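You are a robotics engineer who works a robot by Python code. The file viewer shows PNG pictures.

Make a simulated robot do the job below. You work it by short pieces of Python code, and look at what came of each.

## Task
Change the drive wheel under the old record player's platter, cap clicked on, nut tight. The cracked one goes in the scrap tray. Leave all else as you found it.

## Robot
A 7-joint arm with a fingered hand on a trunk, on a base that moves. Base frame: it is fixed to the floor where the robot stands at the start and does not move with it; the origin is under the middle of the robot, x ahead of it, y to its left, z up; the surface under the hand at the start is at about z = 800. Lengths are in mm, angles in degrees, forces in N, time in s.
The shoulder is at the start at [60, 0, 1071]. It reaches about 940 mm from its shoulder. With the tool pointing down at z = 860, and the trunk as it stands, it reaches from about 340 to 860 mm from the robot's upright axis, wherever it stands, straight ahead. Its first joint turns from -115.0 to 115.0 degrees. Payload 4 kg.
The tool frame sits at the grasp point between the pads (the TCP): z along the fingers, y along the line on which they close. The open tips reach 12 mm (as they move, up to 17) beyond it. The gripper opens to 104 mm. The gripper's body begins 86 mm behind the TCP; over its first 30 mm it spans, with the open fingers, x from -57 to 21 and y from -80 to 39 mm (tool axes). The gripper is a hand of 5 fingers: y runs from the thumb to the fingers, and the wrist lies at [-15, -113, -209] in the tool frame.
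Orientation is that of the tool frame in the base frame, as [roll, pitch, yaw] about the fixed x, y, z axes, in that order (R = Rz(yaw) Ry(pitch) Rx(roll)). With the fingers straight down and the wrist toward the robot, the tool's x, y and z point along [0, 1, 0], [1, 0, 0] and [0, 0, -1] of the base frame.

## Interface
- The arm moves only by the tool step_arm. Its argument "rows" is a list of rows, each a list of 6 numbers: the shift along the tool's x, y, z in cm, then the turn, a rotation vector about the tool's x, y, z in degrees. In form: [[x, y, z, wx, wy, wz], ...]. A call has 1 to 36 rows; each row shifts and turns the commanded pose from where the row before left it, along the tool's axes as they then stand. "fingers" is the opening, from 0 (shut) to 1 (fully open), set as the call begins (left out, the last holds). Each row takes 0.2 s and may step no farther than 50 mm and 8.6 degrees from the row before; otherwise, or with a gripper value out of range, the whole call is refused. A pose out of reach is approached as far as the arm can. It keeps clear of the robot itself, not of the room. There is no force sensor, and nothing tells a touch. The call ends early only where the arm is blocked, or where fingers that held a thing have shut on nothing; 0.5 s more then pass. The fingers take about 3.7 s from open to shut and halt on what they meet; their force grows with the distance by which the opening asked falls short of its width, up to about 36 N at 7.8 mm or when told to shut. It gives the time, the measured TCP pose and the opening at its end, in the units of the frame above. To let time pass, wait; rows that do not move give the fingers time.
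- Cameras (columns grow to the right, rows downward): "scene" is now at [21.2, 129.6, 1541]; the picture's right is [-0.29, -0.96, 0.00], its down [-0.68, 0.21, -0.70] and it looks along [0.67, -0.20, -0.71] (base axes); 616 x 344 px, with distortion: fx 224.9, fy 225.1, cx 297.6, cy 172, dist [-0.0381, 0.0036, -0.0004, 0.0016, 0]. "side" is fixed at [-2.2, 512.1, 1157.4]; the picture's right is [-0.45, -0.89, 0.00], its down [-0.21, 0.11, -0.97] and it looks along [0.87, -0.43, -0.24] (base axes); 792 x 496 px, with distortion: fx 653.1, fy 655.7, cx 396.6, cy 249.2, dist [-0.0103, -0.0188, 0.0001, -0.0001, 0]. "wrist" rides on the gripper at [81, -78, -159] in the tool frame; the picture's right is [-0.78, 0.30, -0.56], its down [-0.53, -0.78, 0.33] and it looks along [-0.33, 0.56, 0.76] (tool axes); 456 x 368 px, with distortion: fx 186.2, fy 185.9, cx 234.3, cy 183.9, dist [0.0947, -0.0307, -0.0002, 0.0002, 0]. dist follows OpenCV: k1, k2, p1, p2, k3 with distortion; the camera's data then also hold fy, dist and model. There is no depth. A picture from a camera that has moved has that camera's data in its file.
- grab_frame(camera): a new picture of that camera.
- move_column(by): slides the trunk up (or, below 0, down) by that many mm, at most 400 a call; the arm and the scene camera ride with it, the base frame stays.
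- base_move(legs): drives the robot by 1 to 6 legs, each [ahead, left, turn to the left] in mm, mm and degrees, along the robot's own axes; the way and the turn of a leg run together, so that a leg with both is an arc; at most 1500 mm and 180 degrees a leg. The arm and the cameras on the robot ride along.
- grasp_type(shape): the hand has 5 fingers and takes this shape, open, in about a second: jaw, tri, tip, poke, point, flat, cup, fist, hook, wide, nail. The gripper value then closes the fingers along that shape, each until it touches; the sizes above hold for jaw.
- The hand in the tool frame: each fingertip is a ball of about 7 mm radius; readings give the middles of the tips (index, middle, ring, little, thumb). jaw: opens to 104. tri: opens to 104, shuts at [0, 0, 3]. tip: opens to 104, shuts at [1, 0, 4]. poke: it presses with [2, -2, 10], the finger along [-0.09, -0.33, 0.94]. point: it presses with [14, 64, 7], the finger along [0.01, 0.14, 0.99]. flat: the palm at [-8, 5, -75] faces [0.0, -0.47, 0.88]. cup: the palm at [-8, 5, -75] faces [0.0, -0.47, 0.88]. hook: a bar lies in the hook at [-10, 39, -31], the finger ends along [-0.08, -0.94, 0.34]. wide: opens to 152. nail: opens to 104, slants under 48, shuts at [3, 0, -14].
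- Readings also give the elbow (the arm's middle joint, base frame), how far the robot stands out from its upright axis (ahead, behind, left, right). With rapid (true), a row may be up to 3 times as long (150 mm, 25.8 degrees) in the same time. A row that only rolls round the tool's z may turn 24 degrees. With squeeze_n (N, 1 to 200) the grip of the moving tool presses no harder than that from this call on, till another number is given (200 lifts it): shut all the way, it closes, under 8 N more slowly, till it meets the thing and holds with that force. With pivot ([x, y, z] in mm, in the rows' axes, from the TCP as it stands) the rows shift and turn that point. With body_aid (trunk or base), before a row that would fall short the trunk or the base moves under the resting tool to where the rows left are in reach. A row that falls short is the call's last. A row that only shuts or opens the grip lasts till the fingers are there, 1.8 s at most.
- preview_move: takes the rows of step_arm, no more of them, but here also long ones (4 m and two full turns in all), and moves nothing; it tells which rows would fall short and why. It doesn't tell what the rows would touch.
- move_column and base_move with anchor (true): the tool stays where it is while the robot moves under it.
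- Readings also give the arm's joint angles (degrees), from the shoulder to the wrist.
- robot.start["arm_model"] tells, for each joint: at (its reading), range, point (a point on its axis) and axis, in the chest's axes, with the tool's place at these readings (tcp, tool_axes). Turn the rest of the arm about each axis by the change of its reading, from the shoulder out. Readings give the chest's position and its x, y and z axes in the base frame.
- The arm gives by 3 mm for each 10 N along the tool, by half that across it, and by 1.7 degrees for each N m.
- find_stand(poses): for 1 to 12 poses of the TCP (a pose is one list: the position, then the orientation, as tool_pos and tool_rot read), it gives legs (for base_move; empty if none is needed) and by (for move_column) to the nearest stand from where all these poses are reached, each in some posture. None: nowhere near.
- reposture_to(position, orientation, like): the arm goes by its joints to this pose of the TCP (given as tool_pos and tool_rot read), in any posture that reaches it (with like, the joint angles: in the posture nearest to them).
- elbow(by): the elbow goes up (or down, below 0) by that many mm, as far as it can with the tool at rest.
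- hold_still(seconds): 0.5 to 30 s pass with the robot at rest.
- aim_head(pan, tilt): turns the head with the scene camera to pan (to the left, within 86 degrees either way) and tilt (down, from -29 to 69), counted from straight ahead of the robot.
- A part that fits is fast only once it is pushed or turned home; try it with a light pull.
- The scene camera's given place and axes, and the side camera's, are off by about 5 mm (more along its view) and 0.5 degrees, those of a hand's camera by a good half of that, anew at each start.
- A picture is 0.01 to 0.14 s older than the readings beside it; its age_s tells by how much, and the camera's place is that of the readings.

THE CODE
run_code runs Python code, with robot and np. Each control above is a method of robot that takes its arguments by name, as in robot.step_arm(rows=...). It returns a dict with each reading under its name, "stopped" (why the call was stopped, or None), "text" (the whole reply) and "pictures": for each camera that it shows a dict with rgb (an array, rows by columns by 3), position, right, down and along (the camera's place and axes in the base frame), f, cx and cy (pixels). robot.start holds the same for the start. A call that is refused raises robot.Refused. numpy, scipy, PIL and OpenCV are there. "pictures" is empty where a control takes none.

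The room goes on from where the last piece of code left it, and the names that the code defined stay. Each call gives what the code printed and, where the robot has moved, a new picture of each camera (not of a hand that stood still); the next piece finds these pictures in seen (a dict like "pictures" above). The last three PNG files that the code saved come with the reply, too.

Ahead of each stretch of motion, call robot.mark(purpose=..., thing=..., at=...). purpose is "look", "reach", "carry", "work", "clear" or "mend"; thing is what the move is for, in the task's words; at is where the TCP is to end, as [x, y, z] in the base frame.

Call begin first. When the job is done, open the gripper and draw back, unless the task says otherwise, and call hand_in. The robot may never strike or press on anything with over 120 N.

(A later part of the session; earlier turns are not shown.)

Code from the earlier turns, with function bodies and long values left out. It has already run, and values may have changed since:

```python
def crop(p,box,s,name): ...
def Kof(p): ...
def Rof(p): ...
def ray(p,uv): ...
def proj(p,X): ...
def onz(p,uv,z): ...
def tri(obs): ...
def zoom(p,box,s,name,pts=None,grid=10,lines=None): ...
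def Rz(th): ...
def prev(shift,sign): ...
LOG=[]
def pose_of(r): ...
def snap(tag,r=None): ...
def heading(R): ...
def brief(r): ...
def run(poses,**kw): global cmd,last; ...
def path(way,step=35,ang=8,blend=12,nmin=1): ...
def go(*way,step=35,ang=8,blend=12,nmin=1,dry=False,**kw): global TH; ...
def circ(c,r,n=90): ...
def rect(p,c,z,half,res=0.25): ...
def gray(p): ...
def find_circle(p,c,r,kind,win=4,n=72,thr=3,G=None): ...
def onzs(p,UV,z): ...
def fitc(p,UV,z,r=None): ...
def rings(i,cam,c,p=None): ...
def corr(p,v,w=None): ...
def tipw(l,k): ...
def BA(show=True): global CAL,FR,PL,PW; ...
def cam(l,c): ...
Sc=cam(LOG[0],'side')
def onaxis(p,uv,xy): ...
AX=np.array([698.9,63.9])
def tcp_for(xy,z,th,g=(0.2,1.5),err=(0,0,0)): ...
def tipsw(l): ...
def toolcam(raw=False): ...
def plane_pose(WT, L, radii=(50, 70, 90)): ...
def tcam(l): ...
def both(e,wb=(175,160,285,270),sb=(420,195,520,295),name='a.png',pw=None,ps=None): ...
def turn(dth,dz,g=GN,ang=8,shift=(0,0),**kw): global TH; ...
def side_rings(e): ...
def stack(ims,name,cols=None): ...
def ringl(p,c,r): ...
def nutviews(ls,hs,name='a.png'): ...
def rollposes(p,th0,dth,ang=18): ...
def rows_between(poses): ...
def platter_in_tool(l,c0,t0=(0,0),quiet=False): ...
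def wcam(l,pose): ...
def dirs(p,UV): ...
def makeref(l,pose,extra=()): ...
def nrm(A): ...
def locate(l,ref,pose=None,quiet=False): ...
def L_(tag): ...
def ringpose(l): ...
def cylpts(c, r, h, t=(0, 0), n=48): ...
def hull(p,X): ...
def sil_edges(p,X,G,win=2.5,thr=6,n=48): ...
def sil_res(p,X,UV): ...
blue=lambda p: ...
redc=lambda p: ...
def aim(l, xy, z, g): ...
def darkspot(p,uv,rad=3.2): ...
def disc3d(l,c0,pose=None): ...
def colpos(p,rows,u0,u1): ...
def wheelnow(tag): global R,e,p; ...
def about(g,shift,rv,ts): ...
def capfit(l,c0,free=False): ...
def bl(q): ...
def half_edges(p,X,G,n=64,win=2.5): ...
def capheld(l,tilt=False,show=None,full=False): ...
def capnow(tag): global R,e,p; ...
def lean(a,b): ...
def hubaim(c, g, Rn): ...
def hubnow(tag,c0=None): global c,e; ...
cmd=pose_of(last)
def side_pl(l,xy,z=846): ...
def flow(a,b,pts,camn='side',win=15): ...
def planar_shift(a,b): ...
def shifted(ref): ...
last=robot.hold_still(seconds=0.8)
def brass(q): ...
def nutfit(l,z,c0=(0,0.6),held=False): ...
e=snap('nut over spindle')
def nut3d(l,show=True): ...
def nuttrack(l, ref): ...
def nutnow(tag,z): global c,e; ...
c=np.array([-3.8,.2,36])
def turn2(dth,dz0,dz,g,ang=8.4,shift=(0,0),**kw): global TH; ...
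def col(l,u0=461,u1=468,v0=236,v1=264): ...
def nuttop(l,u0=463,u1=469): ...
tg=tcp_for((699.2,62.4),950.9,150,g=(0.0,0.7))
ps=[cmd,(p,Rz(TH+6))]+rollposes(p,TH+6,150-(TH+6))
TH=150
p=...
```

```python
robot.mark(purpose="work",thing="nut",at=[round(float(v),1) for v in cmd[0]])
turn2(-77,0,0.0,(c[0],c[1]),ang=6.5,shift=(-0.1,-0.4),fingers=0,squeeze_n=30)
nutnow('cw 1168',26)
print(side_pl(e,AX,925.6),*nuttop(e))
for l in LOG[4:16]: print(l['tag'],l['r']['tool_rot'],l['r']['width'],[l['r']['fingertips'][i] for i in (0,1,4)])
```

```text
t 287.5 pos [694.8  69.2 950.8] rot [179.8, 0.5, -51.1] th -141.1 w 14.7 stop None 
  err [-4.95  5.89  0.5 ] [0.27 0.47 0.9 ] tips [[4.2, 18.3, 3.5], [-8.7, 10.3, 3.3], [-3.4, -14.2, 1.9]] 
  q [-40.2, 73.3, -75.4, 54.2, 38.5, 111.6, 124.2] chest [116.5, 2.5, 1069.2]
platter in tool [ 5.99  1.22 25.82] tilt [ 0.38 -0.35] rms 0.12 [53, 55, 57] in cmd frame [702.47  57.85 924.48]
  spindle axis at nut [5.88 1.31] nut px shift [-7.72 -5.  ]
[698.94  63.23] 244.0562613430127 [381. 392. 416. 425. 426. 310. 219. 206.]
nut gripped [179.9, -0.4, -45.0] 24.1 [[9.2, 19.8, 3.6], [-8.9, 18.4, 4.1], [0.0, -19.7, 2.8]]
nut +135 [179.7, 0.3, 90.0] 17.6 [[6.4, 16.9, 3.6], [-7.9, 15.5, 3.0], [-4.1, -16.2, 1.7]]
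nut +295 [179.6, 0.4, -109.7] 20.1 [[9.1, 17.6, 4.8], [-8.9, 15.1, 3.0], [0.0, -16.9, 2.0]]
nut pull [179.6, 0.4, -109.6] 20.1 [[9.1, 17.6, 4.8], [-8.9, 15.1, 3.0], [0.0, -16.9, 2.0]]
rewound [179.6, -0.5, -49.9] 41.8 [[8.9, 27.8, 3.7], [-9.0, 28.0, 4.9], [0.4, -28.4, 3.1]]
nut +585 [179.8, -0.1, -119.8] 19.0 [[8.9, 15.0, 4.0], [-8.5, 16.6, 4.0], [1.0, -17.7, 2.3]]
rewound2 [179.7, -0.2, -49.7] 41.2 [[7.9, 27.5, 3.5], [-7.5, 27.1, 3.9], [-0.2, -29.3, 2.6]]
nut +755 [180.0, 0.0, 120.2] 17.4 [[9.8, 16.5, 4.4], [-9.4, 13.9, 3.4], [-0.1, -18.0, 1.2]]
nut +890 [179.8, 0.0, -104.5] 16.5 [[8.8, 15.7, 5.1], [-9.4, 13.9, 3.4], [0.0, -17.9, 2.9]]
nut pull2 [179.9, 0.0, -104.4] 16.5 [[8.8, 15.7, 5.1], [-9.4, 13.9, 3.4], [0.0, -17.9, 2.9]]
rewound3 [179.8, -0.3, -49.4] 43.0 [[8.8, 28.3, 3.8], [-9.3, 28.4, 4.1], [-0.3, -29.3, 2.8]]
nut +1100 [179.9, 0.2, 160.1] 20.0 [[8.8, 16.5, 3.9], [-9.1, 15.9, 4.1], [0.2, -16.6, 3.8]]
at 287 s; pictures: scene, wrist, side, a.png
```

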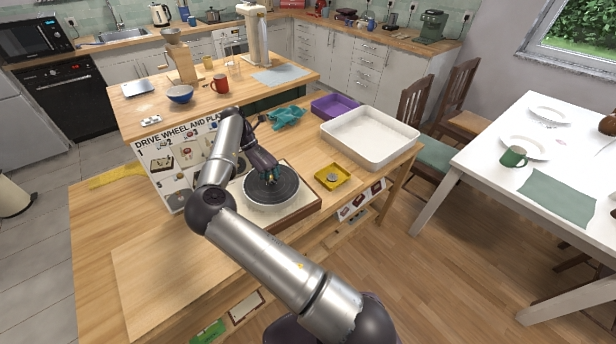

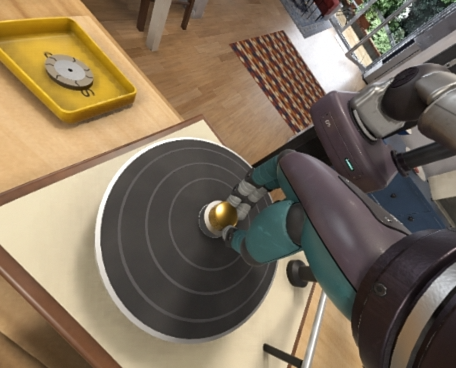

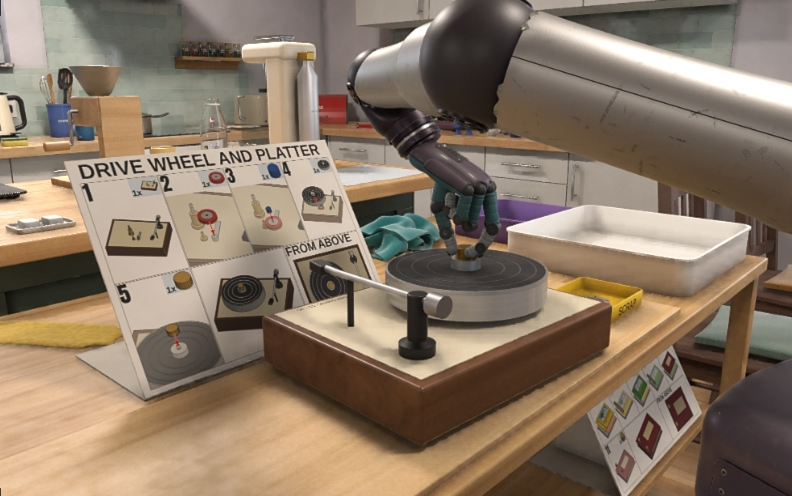

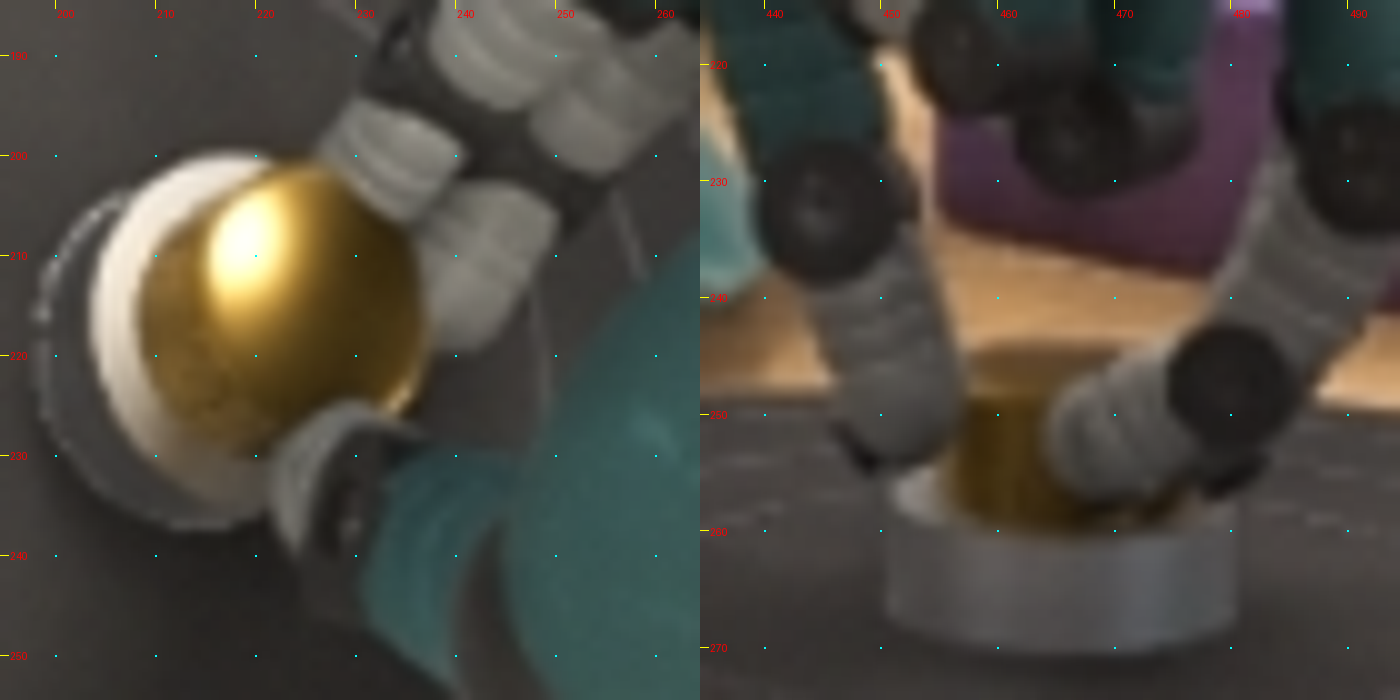

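```python
def edge_int(l,u0,u1,v0,v1,g=2.2):
    a=(l['side']['rgb'][v0:v1,u0:u1].astype(float)/255)**g
    return a.mean(1).sum(1)
names=['start','stand','over nut','at nut','nut on','cw 292','cw 584','cw 876','cw 1168']
bgl=[l for l in LOG if l['tag'] in ('nut over board','nut down','nut released','over nut2','at nut2','nut regripped')]
for g in (1.0,2.2):
  print('gamma',g)
  for nme in names:
    l=L_(nme); u0=463 if nme in names[:4] else 464
    a=edge_int(l,u0,u0+6,238,248,g); b=np.mean([edge_int(x,u0,u0+6,238,248,g) for x in bgl],0)
    s=a[1]/b[1] if nme!='nut on' else a[0]/b[0]
    k=int(round(nuttop(l)[0]-238)) if nme!='nut on' else 3
    s=a[k-2]/b[k-2]; fg=a[min(k+2,9)]
    fr=(a[k-2:k+3]-fg)/(b[k-2:k+3]*s-fg)
    print(nme, round(238+k-2-0.5+fr.sum(),3), fr.round(2))
# hub's lower edge and platter's far edge as references
for nme in names:
    l=L_(nme); u0=462 if nme in names[:4] else 463
    a=edge_int(l,u0,u0+7,267,275,1.0); fr=(a-a[-1])/(a[0]-a[-1]); 
    a2=edge_int(l,u0,u0+7,284,296,1.0)
    a3=edge_int(l,u0,u0+7,316,328,1.0)
    print(nme,'hub foot',round(267-.5+fr.sum(),2),'rim top',round(284-.5+((a2-a2[-1])/(a2[0]-a2[-1])).sum(),2),'rim foot',round(316-.5+((a3-a3[-1])/(a3[0]-a3[-1])).sum(),2))
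print(proj(Sc,np.array([[699,63,952.3],[699,63,953.3]])))
print([ (n,side_pl(L_(n),AX,925.6)) for n in ('at nut','cw 876','cw 1168')])
nutviews([LOG[3],L_('cw 1091'),L_('cw 1168')],[0,0,0])
```

```text
gamma 1.0
start 243.643 [1.   0.82 0.28 0.04 0.  ]
stand 243.653 [1.   0.82 0.29 0.04 0.  ]
over nut 243.672 [1.   0.83 0.3  0.04 0.  ]
at nut 243.679 [1.   0.82 0.3  0.05 0.  ]
nut on 241.678 [1.   0.7  0.54 0.94 0.  ]
cw 292 241.691 [1.   0.89 0.25 0.05 0.  ]
cw 584 242.562 [1.   0.83 0.19 0.03 0.  ]
cw 876 243.254 [1.   0.99 0.65 0.12 0.  ]
cw 1168 243.863 [1.   0.94 0.4  0.02 0.  ]
gamma 2.2
start 243.464 [1.   0.75 0.2  0.02 0.  ]
stand 243.47 [1.   0.75 0.2  0.02 0.  ]
over nut 243.486 [1.   0.76 0.21 0.02 0.  ]
at nut 243.489 [1.   0.75 0.21 0.03 0.  ]
nut on 241.75 [1.   0.77 0.56 0.91 0.  ]
cw 292 241.526 [1.   0.83 0.17 0.03 0.  ]
cw 584 242.404 [1.   0.76 0.13 0.02 0.  ]
cw 876 243.064 [1.   0.96 0.53 0.07 0.  ]
cw 1168 243.707 [1.   0.89 0.3  0.02 0.  ]
start hub foot 268.84 rim top 289.8 rim foot 319.16
stand hub foot 269.75 rim top 289.73 rim foot 319.09
over nut hub foot 267.97 rim top 289.9 rim foot 319.24
at nut hub foot 269.26 rim top 289.88 rim foot 319.29
nut on hub foot 268.81 rim top 289.93 rim foot 319.55
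cw 292 hub foot 269.05 rim top 289.98 rim foot 319.73
cw 584 hub foot 269.25 rim top 290.0 rim foot 319.82
cw 876 hub foot 269.06 rim top 289.81 rim foot 319.73
cw 1168 hub foot 269.66 rim top 290.03 rim foot 319.78
[[466.04 245.89]
 [466.06 245.13]]
[('at nut', array([699.96,  63.03])), ('cw 876', array([699.28,  62.97])), ('cw 1168', array([698.94,  63.23]))]
at 287 s; pictures: a.png
```

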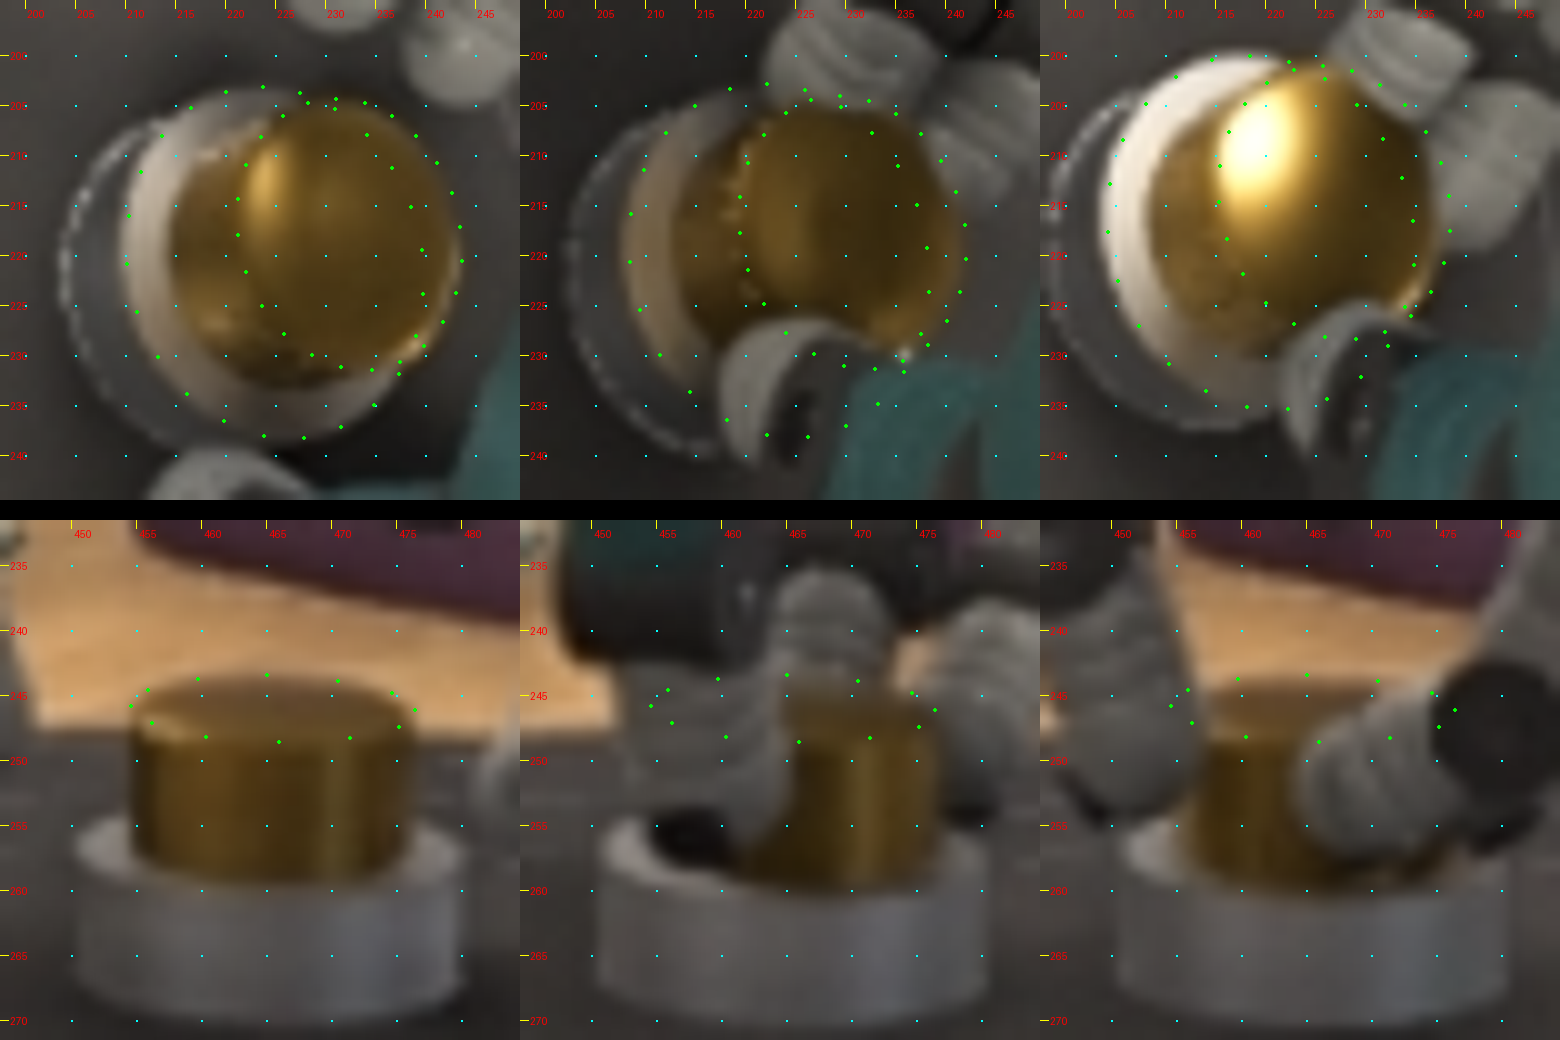

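```python
tg=tcp_for((699.3,62.5),950.4,-112,g=(-0.6,0.7))
robot.mark(purpose="reach",thing="nut",at=[round(float(v),1) for v in tg[:3]])
p=np.array(tg[:3])
run([cmd,(p,Rz(TH+6)),(p,Rz(TH+22)),(p,Rz(-112))],fingers=0.36); TH=-112
nutnow('rewound snug',26)
if abs(c[0]+0.6)<1.6 and abs(c[1]-0.7)<1.5 and c[2]>24.5:
    p=cmd[0]+cmd[1]@np.array([(c[0]+0.6)*0.7,(c[1]-0.7)*0.7,0])
    robot.mark(purpose="work",thing="nut",at=[round(float(v),1) for v in p])
    run([(p,cmd[1]),(p,cmd[1])],fingers=0,squeeze_n=28)
    nutnow('grip snug',26)
    if last['width']>13 and abs(c[0])<2.2 and abs(c[1]-0.6)<1.5:
        turn2(-30,0,0,(c[0],c[1]),ang=5)
        nutnow('snug',26)
        print(side_pl(e,AX,925.6),*nuttop(e))
```

```text
t 289.5 pos [700.5  64.5 953. ] rot [179.6, 0.2, -21.5] th -111.5 w 37.0 stop None 
  err [0.38 1.58 2.6 ] [-0.3   0.33  0.5 ] tips [[8.7, 26.0, 4.3], [-9.3, 25.9, 3.7], [0.2, -27.4, 2.9]] 
  q [-50.1, 69.8, -75.7, 66.8, 29.3, 91.7, 99.4] chest [117.6, 1.4, 1070.3]
platter in tool [-0.85  1.21 28.6 ] tilt [ 0.19 -0.18] rms 0.11 [51, 52, 56] in cmd frame [698.87  62.12 921.8 ]
  spindle axis at nut [-0.91  1.27] nut px shift [-4.43 -2.93]
t 291.1 pos [700.1  65.  952.8] rot [179.6, 0.2, -21.5] th -111.5 w 16.8 stop None 
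  err [0.28 2.34 2.4 ] [-0.3   0.33  0.5 ] tips [[9.1, 16.8, 4.5], [-9.2, 16.1, 3.9], [-0.9, -16.7, 3.5]] 
  q [-50.3, 69.8, -75.8, 67.0, 29.3, 91.7, 99.4] chest [117.6, 1.5, 1070.3]
platter in tool [-0.27  1.49 28.46] tilt [ 0.18 -0.26] rms 0.13 [47, 53, 57] in cmd frame [699.01  61.38 921.94]
  spindle axis at nut [-0.33  1.57] nut px shift [-5.   -2.81]
t 293.1 pos [697.7  62.8 958.2] rot [179.7, -0.1, -51.5] th -141.5 w 14.7 stop None 
  err [-2.65  0.72  7.8 ] [-0.26  0.17  0.5 ] tips [[9.3, 11.8, 3.1], [-11.0, 13.5, 3.0], [-3.0, -8.7, -0.2]] 
  q [-39.3, 72.2, -74.0, 53.2, 36.5, 111.7, 125.2] chest [117.4, 2.0, 1070.4]
platter in tool [-0.47 -0.24 33.16] tilt [-0.21 -0.42] rms 0.14 [52, 56, 56] in cmd frame [700.24  62.6  917.24]
  spindle axis at nut [-0.39 -0.06] nut px shift [-6.66  0.04]
[699.02  63.16] 243.90198511166253 [310. 310. 314. 316. 314. 247. 197. 181.]
at 293 s; pictures: scene, wrist, side, a.png
```

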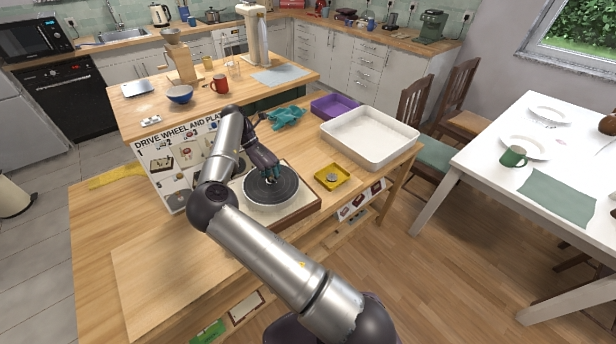

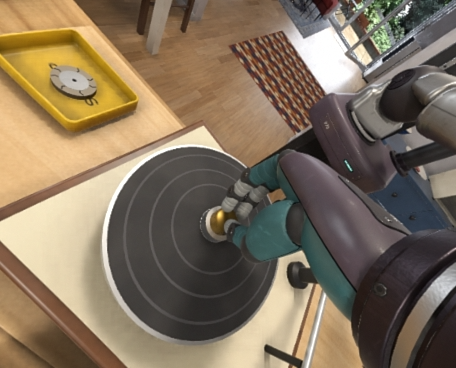

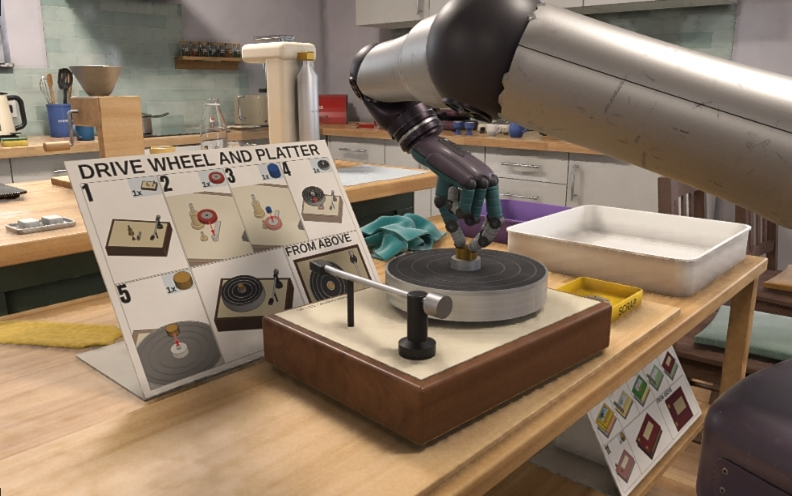

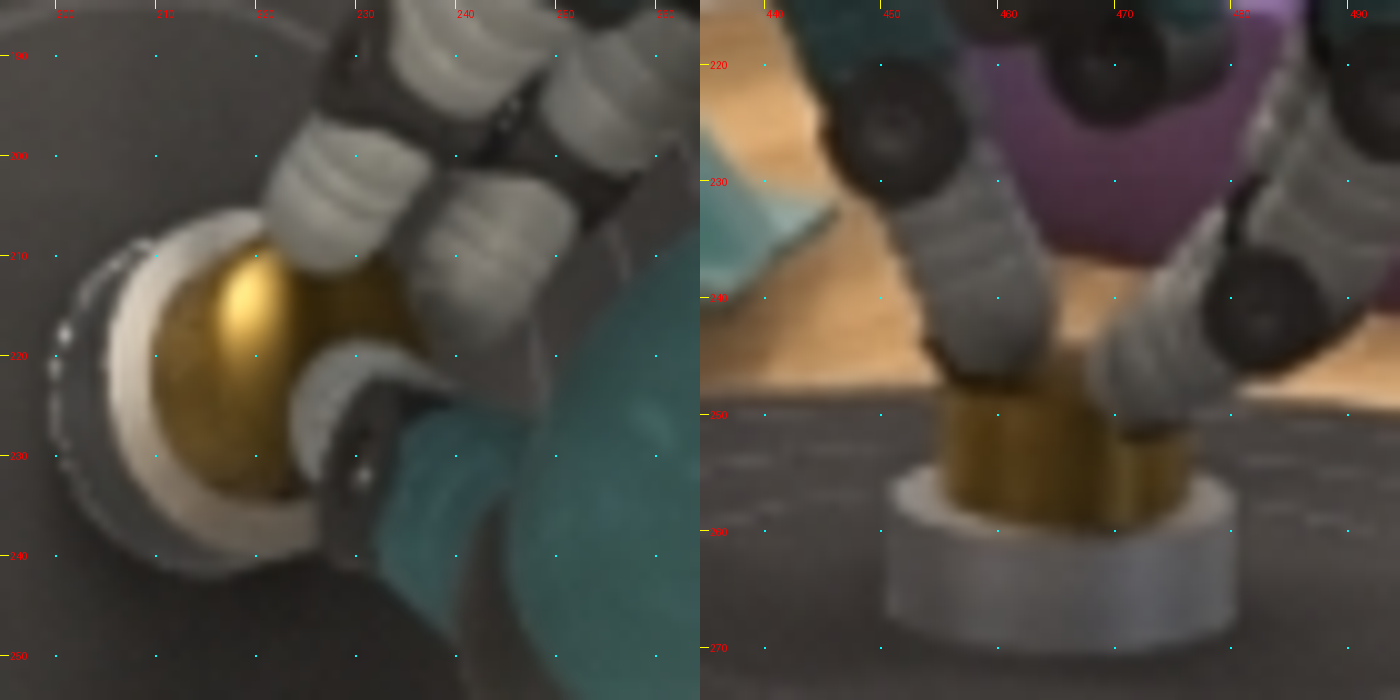

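```python
bg=np.mean([x['side']['rgb'].astype(float) for x in bgl],0)
def topcols(l,us):
    im=l['side']['rgb'].astype(float); out=[]
    for u in us:
        a=im[241:247,u].sum(1); b=bg[241:247,u].sum(1); s=a[1]/b[1]; fg=a[5]
        fr=(a[1:]-fg)/(b[1:]*s-fg); out.append(241.5+fr.sum())
    return np.array(out)
def model(xy,us,z=952.3,r=13.3):
    P=proj(Sc,circ((xy[0],xy[1],z),r,720)); m=P[:,1]<P[:,1].mean(); Q=P[m]; o=np.argsort(Q[:,0]); return np.interp(us,Q[o,0],Q[o,1])
ref=None
for nme,us in [('start',range(459,473)),('stand',range(459,473)),('over nut',range(459,473)),('at nut',range(459,473)),('cw 876',range(460,472)),('cw 1168',range(460,470)),('rewound snug',range(460,473))]:
    l=L_(nme); us=np.array(list(us)); xy=side_pl(l,AX,925.6); d=(topcols(l,us)-model(xy,us))/0.76
    print(nme,xy.round(2),'below model mm: %.3f'%d.mean(),d.round(2))
stack([zoom(L_(n)['side'],(445,232,485,272),12,'a.png',grid=5) for n in ('stand','rewound snug','grip snug')],'a.png',3)
```

```text
start [700.02  62.97] below model mm: 0.366 [0.19 0.39 0.41 0.37 0.38 0.26 0.42 0.33 0.39 0.39 0.51 0.38 0.35 0.35]
stand [700.05  62.98] below model mm: 0.373 [0.33 0.37 0.47 0.36 0.47 0.34 0.38 0.36 0.39 0.36 0.43 0.3  0.33 0.36]
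over nut [699.92  63.02] below model mm: 0.362 [0.29 0.36 0.44 0.33 0.39 0.34 0.36 0.35 0.43 0.38 0.44 0.31 0.31 0.33]
at nut [699.96  63.03] below model mm: 0.382 [0.32 0.42 0.39 0.4  0.42 0.37 0.4  0.41 0.39 0.37 0.47 0.32 0.33 0.34]
cw 876 [699.28  62.97] below model mm: -0.272 [-0.2  -0.25 -0.21 -0.24 -0.25 -0.16 -0.15 -0.21 -0.27 -0.22 -0.34 -0.76]
cw 1168 [698.94  63.23] below model mm: 0.378 [0.32 0.4  0.43 0.41 0.48 0.47 0.48 0.48 0.29 0.03]
rewound snug [699.3   62.96] below model mm: 0.364 [0.22 0.42 0.27 0.42 0.43 0.42 0.4  0.36 0.53 0.48 0.3  0.31 0.19]
at 293 s; pictures: a.png
```

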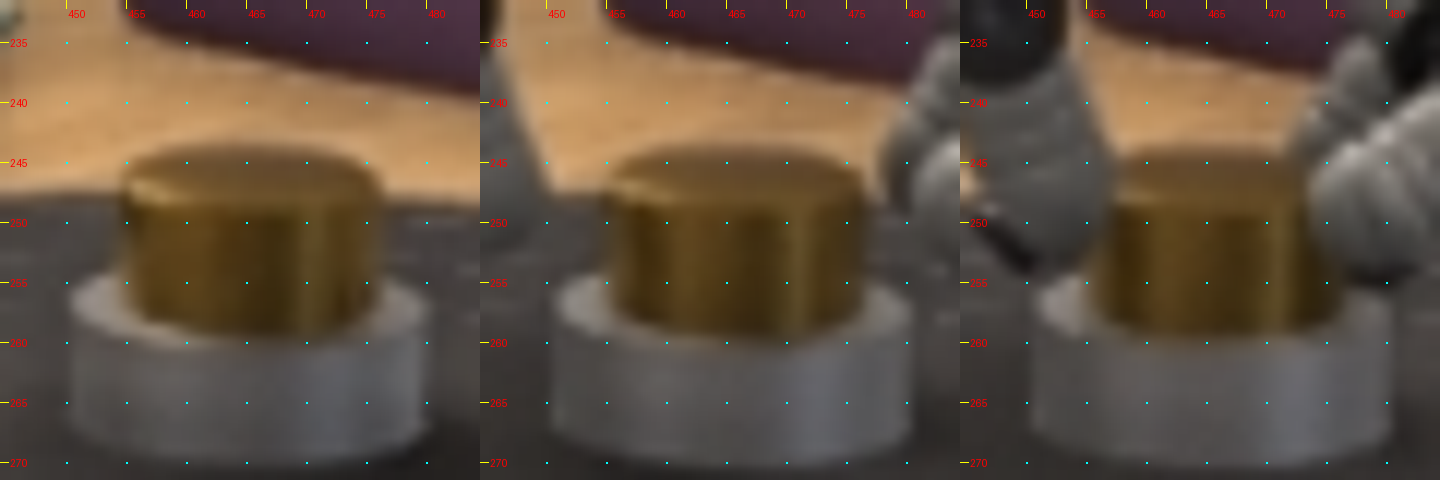

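```python
way=[(cmd[0][0],cmd[0][1],995,-138),(640,45,1050,-70),(560,20,1070,0)]
ps=go(*way,step=25,blend=20,dry=True)
print(np.array([p for p,_ in ps]).round())
pv=robot.preview_move(rows=rows_between([cmd]+ps))
print({k:v for k,v in pv.items() if k not in('pictures','text')})
```

```text
21 every row is in reach
fingertips at the last pose, as now bent (base frame): [[572.0, 29.0, 1070.0], [573.0, 9.0, 1070.0], [556.0, -5.0, 1138.0], [555.0, -17.0, 1143.0], [552.0, 17.0, 1073.0]]
[[ 700.   62.  962.]
 [ 699.   62.  983.]
 [ 695.   61.  997.]
 [ 689.   59. 1005.]
 [ 683.   57. 1011.]
 [ 676.   55. 1017.]
 [ 669.   53. 1023.]
 [ 662.   51. 1030.]
 [ 656.   49. 1036.]
 [ 649.   47. 1042.]
 [ 642.   45. 1047.]
 [ 634.   43. 1051.]
 [ 625.   40. 1054.]
 [ 617.   38. 1056.]
 [ 608.   35. 1058.]
 [ 599.   32. 1060.]
 [ 590.   30. 1062.]
 [ 582.   27. 1065.]
 [ 573.   24. 1067.]
 [ 564.   21. 1069.]
 [ 560.   20. 1070.]]
{'stopped': None, 'every row is in reach': '', 'fingertips at the last pose, as now bent (base frame)': [[572.0, 29.0, 1070.0], [573.0, 9.0, 1070.0], [556.0, -5.0, 1138.0], [555.0, -17.0, 1143.0], [552.0, 17.0, 1073.0]]}
at 293 s; pictures: scene, wrist, side
```

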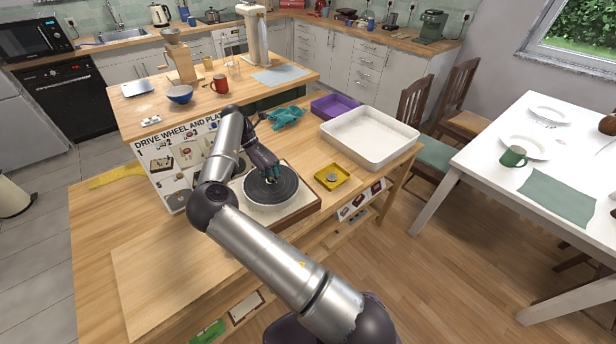

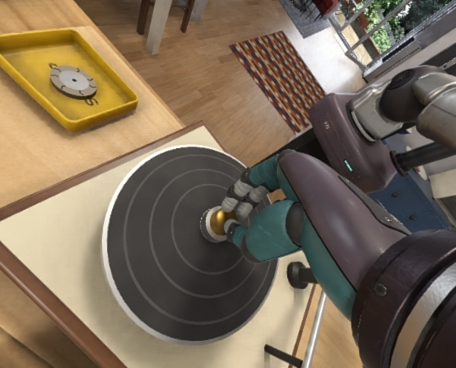

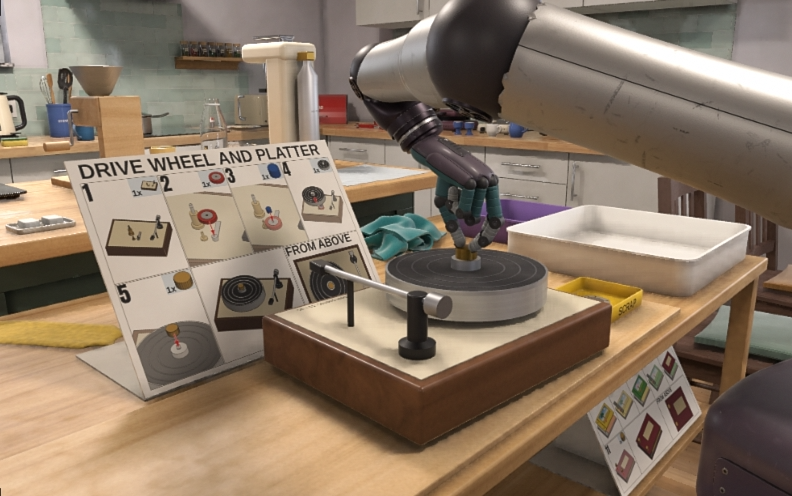

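```python
way=[(cmd[0][0],cmd[0][1],1000,-138),(600,35,1080,-80)]
robot.mark(purpose="clear",thing="nut",at=[600,35,1080])
go(*way,step=22,blend=20,fingers=1.0,squeeze_n=200)
e=snap('clear')
us=np.arange(460,474); xy=side_pl(e,AX,925.6); d=(topcols(e,us)-model(xy,us))/0.76
print(xy,d.mean(),d.round(2))
from PIL import Image
Image.fromarray(np.vstack([L_('stand')['side']['rgb'],e['side']['rgb']])).resize((1188,1488),Image.LANCZOS).save('a.png')
stack([zoom(l['scene'],(100,80,440,300),3,'b.png',grid=50) for l in (L_('stand'),e)],'b.png',1)
```

```text
t 295.9 pos [ 598.7   35.2 1083.6] rot [-179.8, 0.2, 10.6] th -79.4 w 102.1 stop None 
  err [-1.3  0.2  3.6] [0.16 0.23 0.6 ] tips [[9.0, 58.7, 2.5], [-8.3, 59.3, 4.3], [1.5, -59.7, 2.1]] 
  q [-77.8, 45.0, -90.1, 96.2, 10.7, 70.6, 70.2] chest [117.7, 2.2, 1070.7]
[699.28  63.01] 0.34935496928354975 [0.29 0.39 0.31 0.43 0.43 0.37 0.37 0.31 0.43 0.44 0.27 0.27 0.26 0.33]
at 296 s; pictures: scene, wrist, side, a.png, b.png
```

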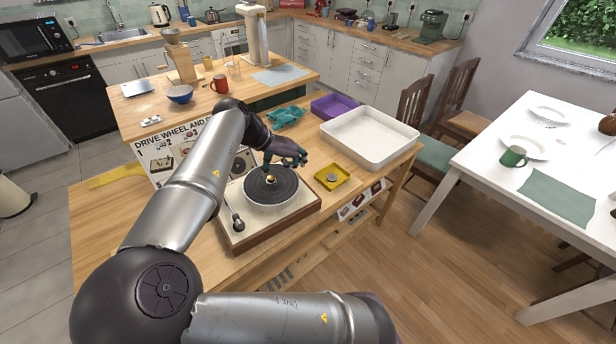

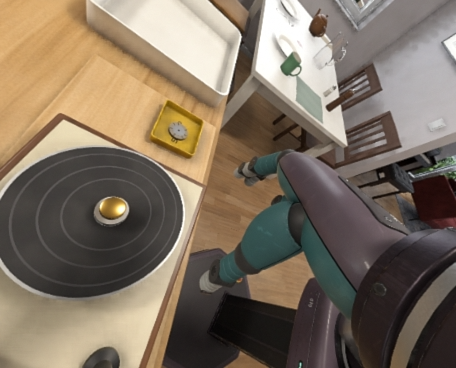

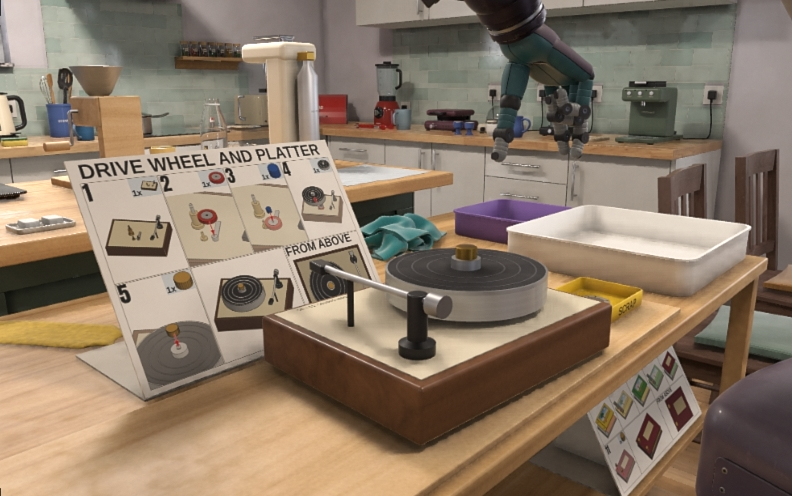

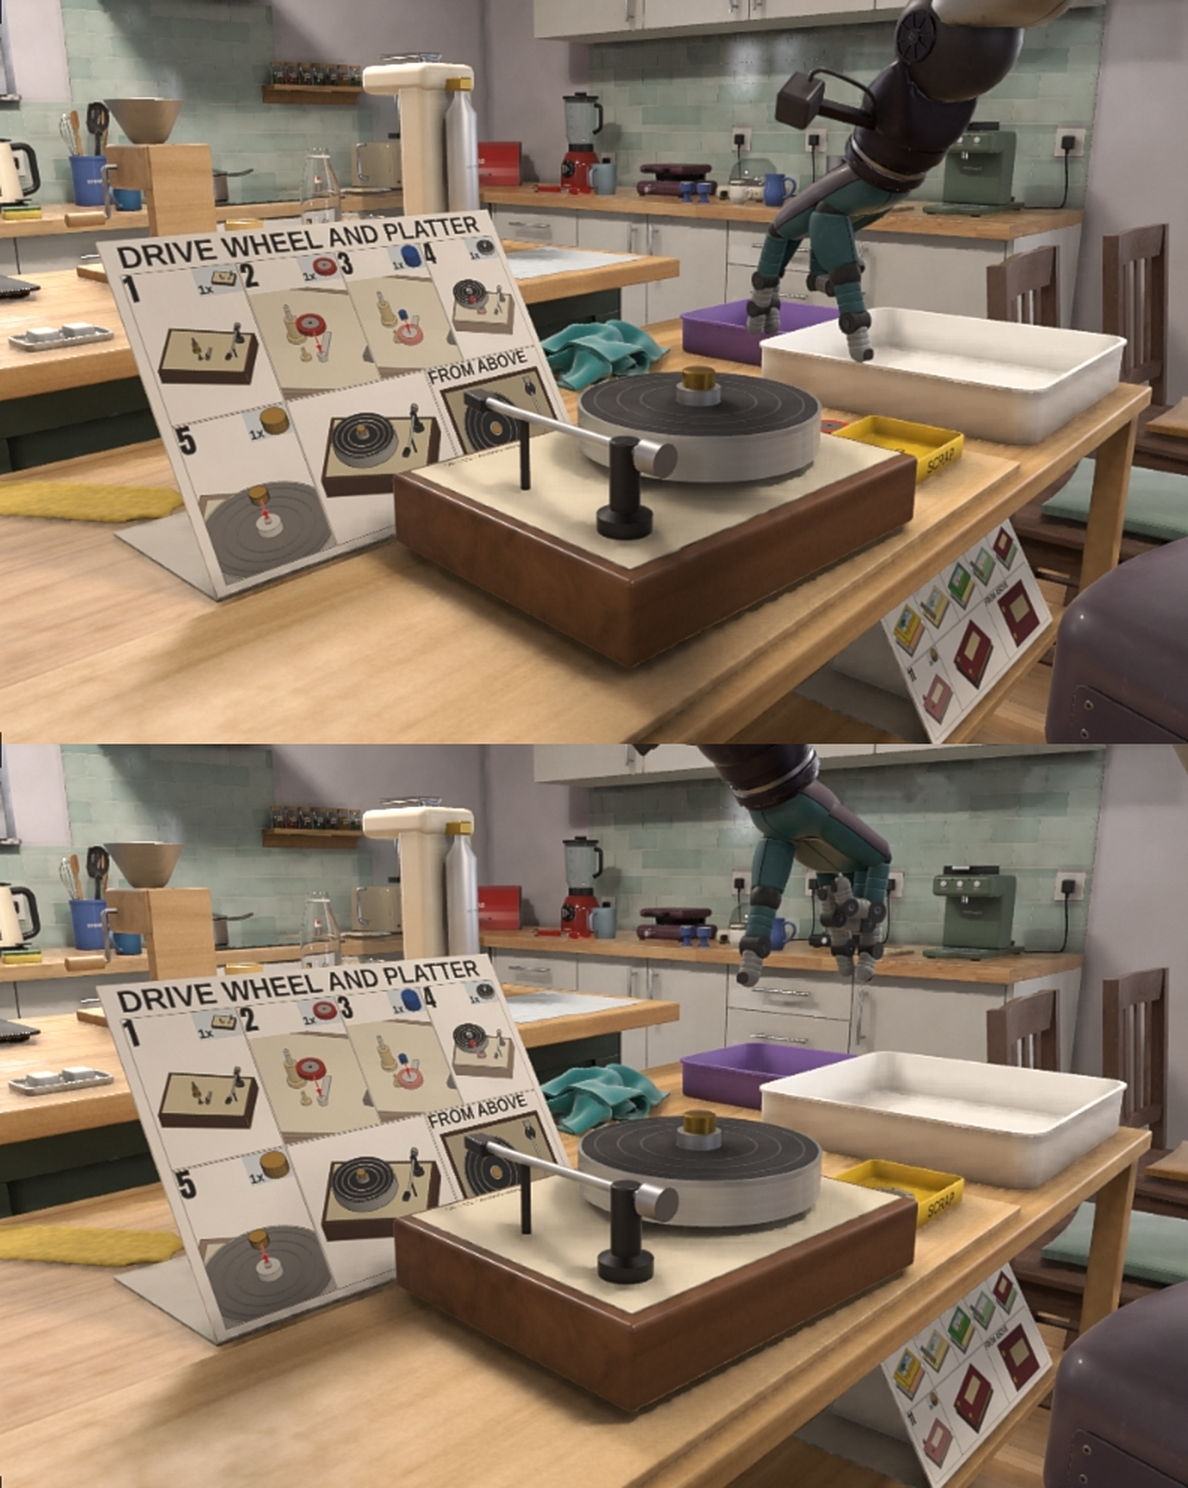

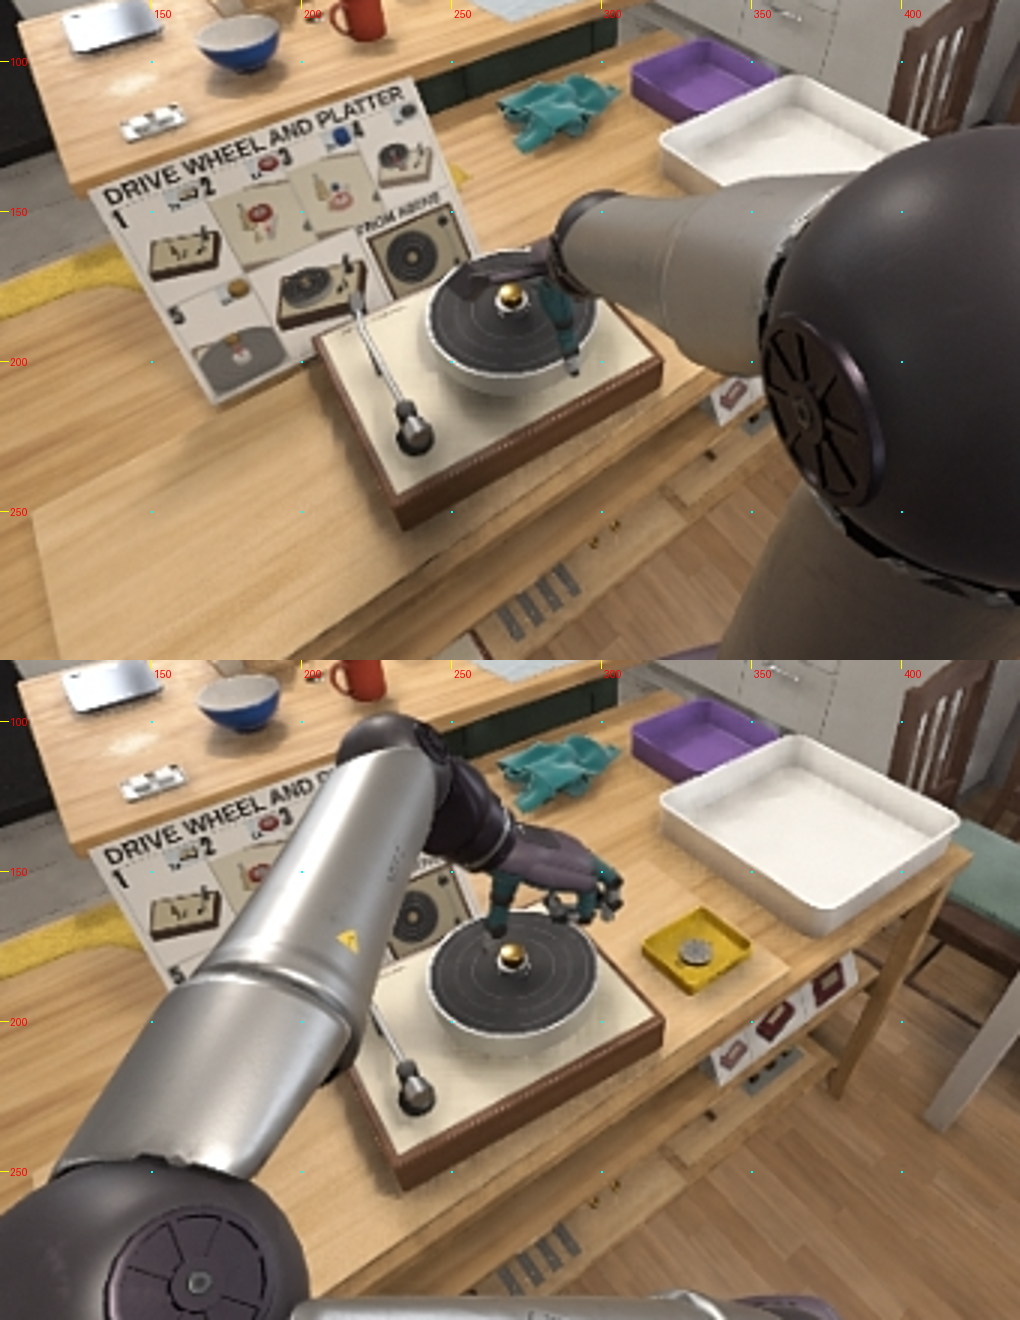

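Request:
hand_in()

```text
Handed in.
```

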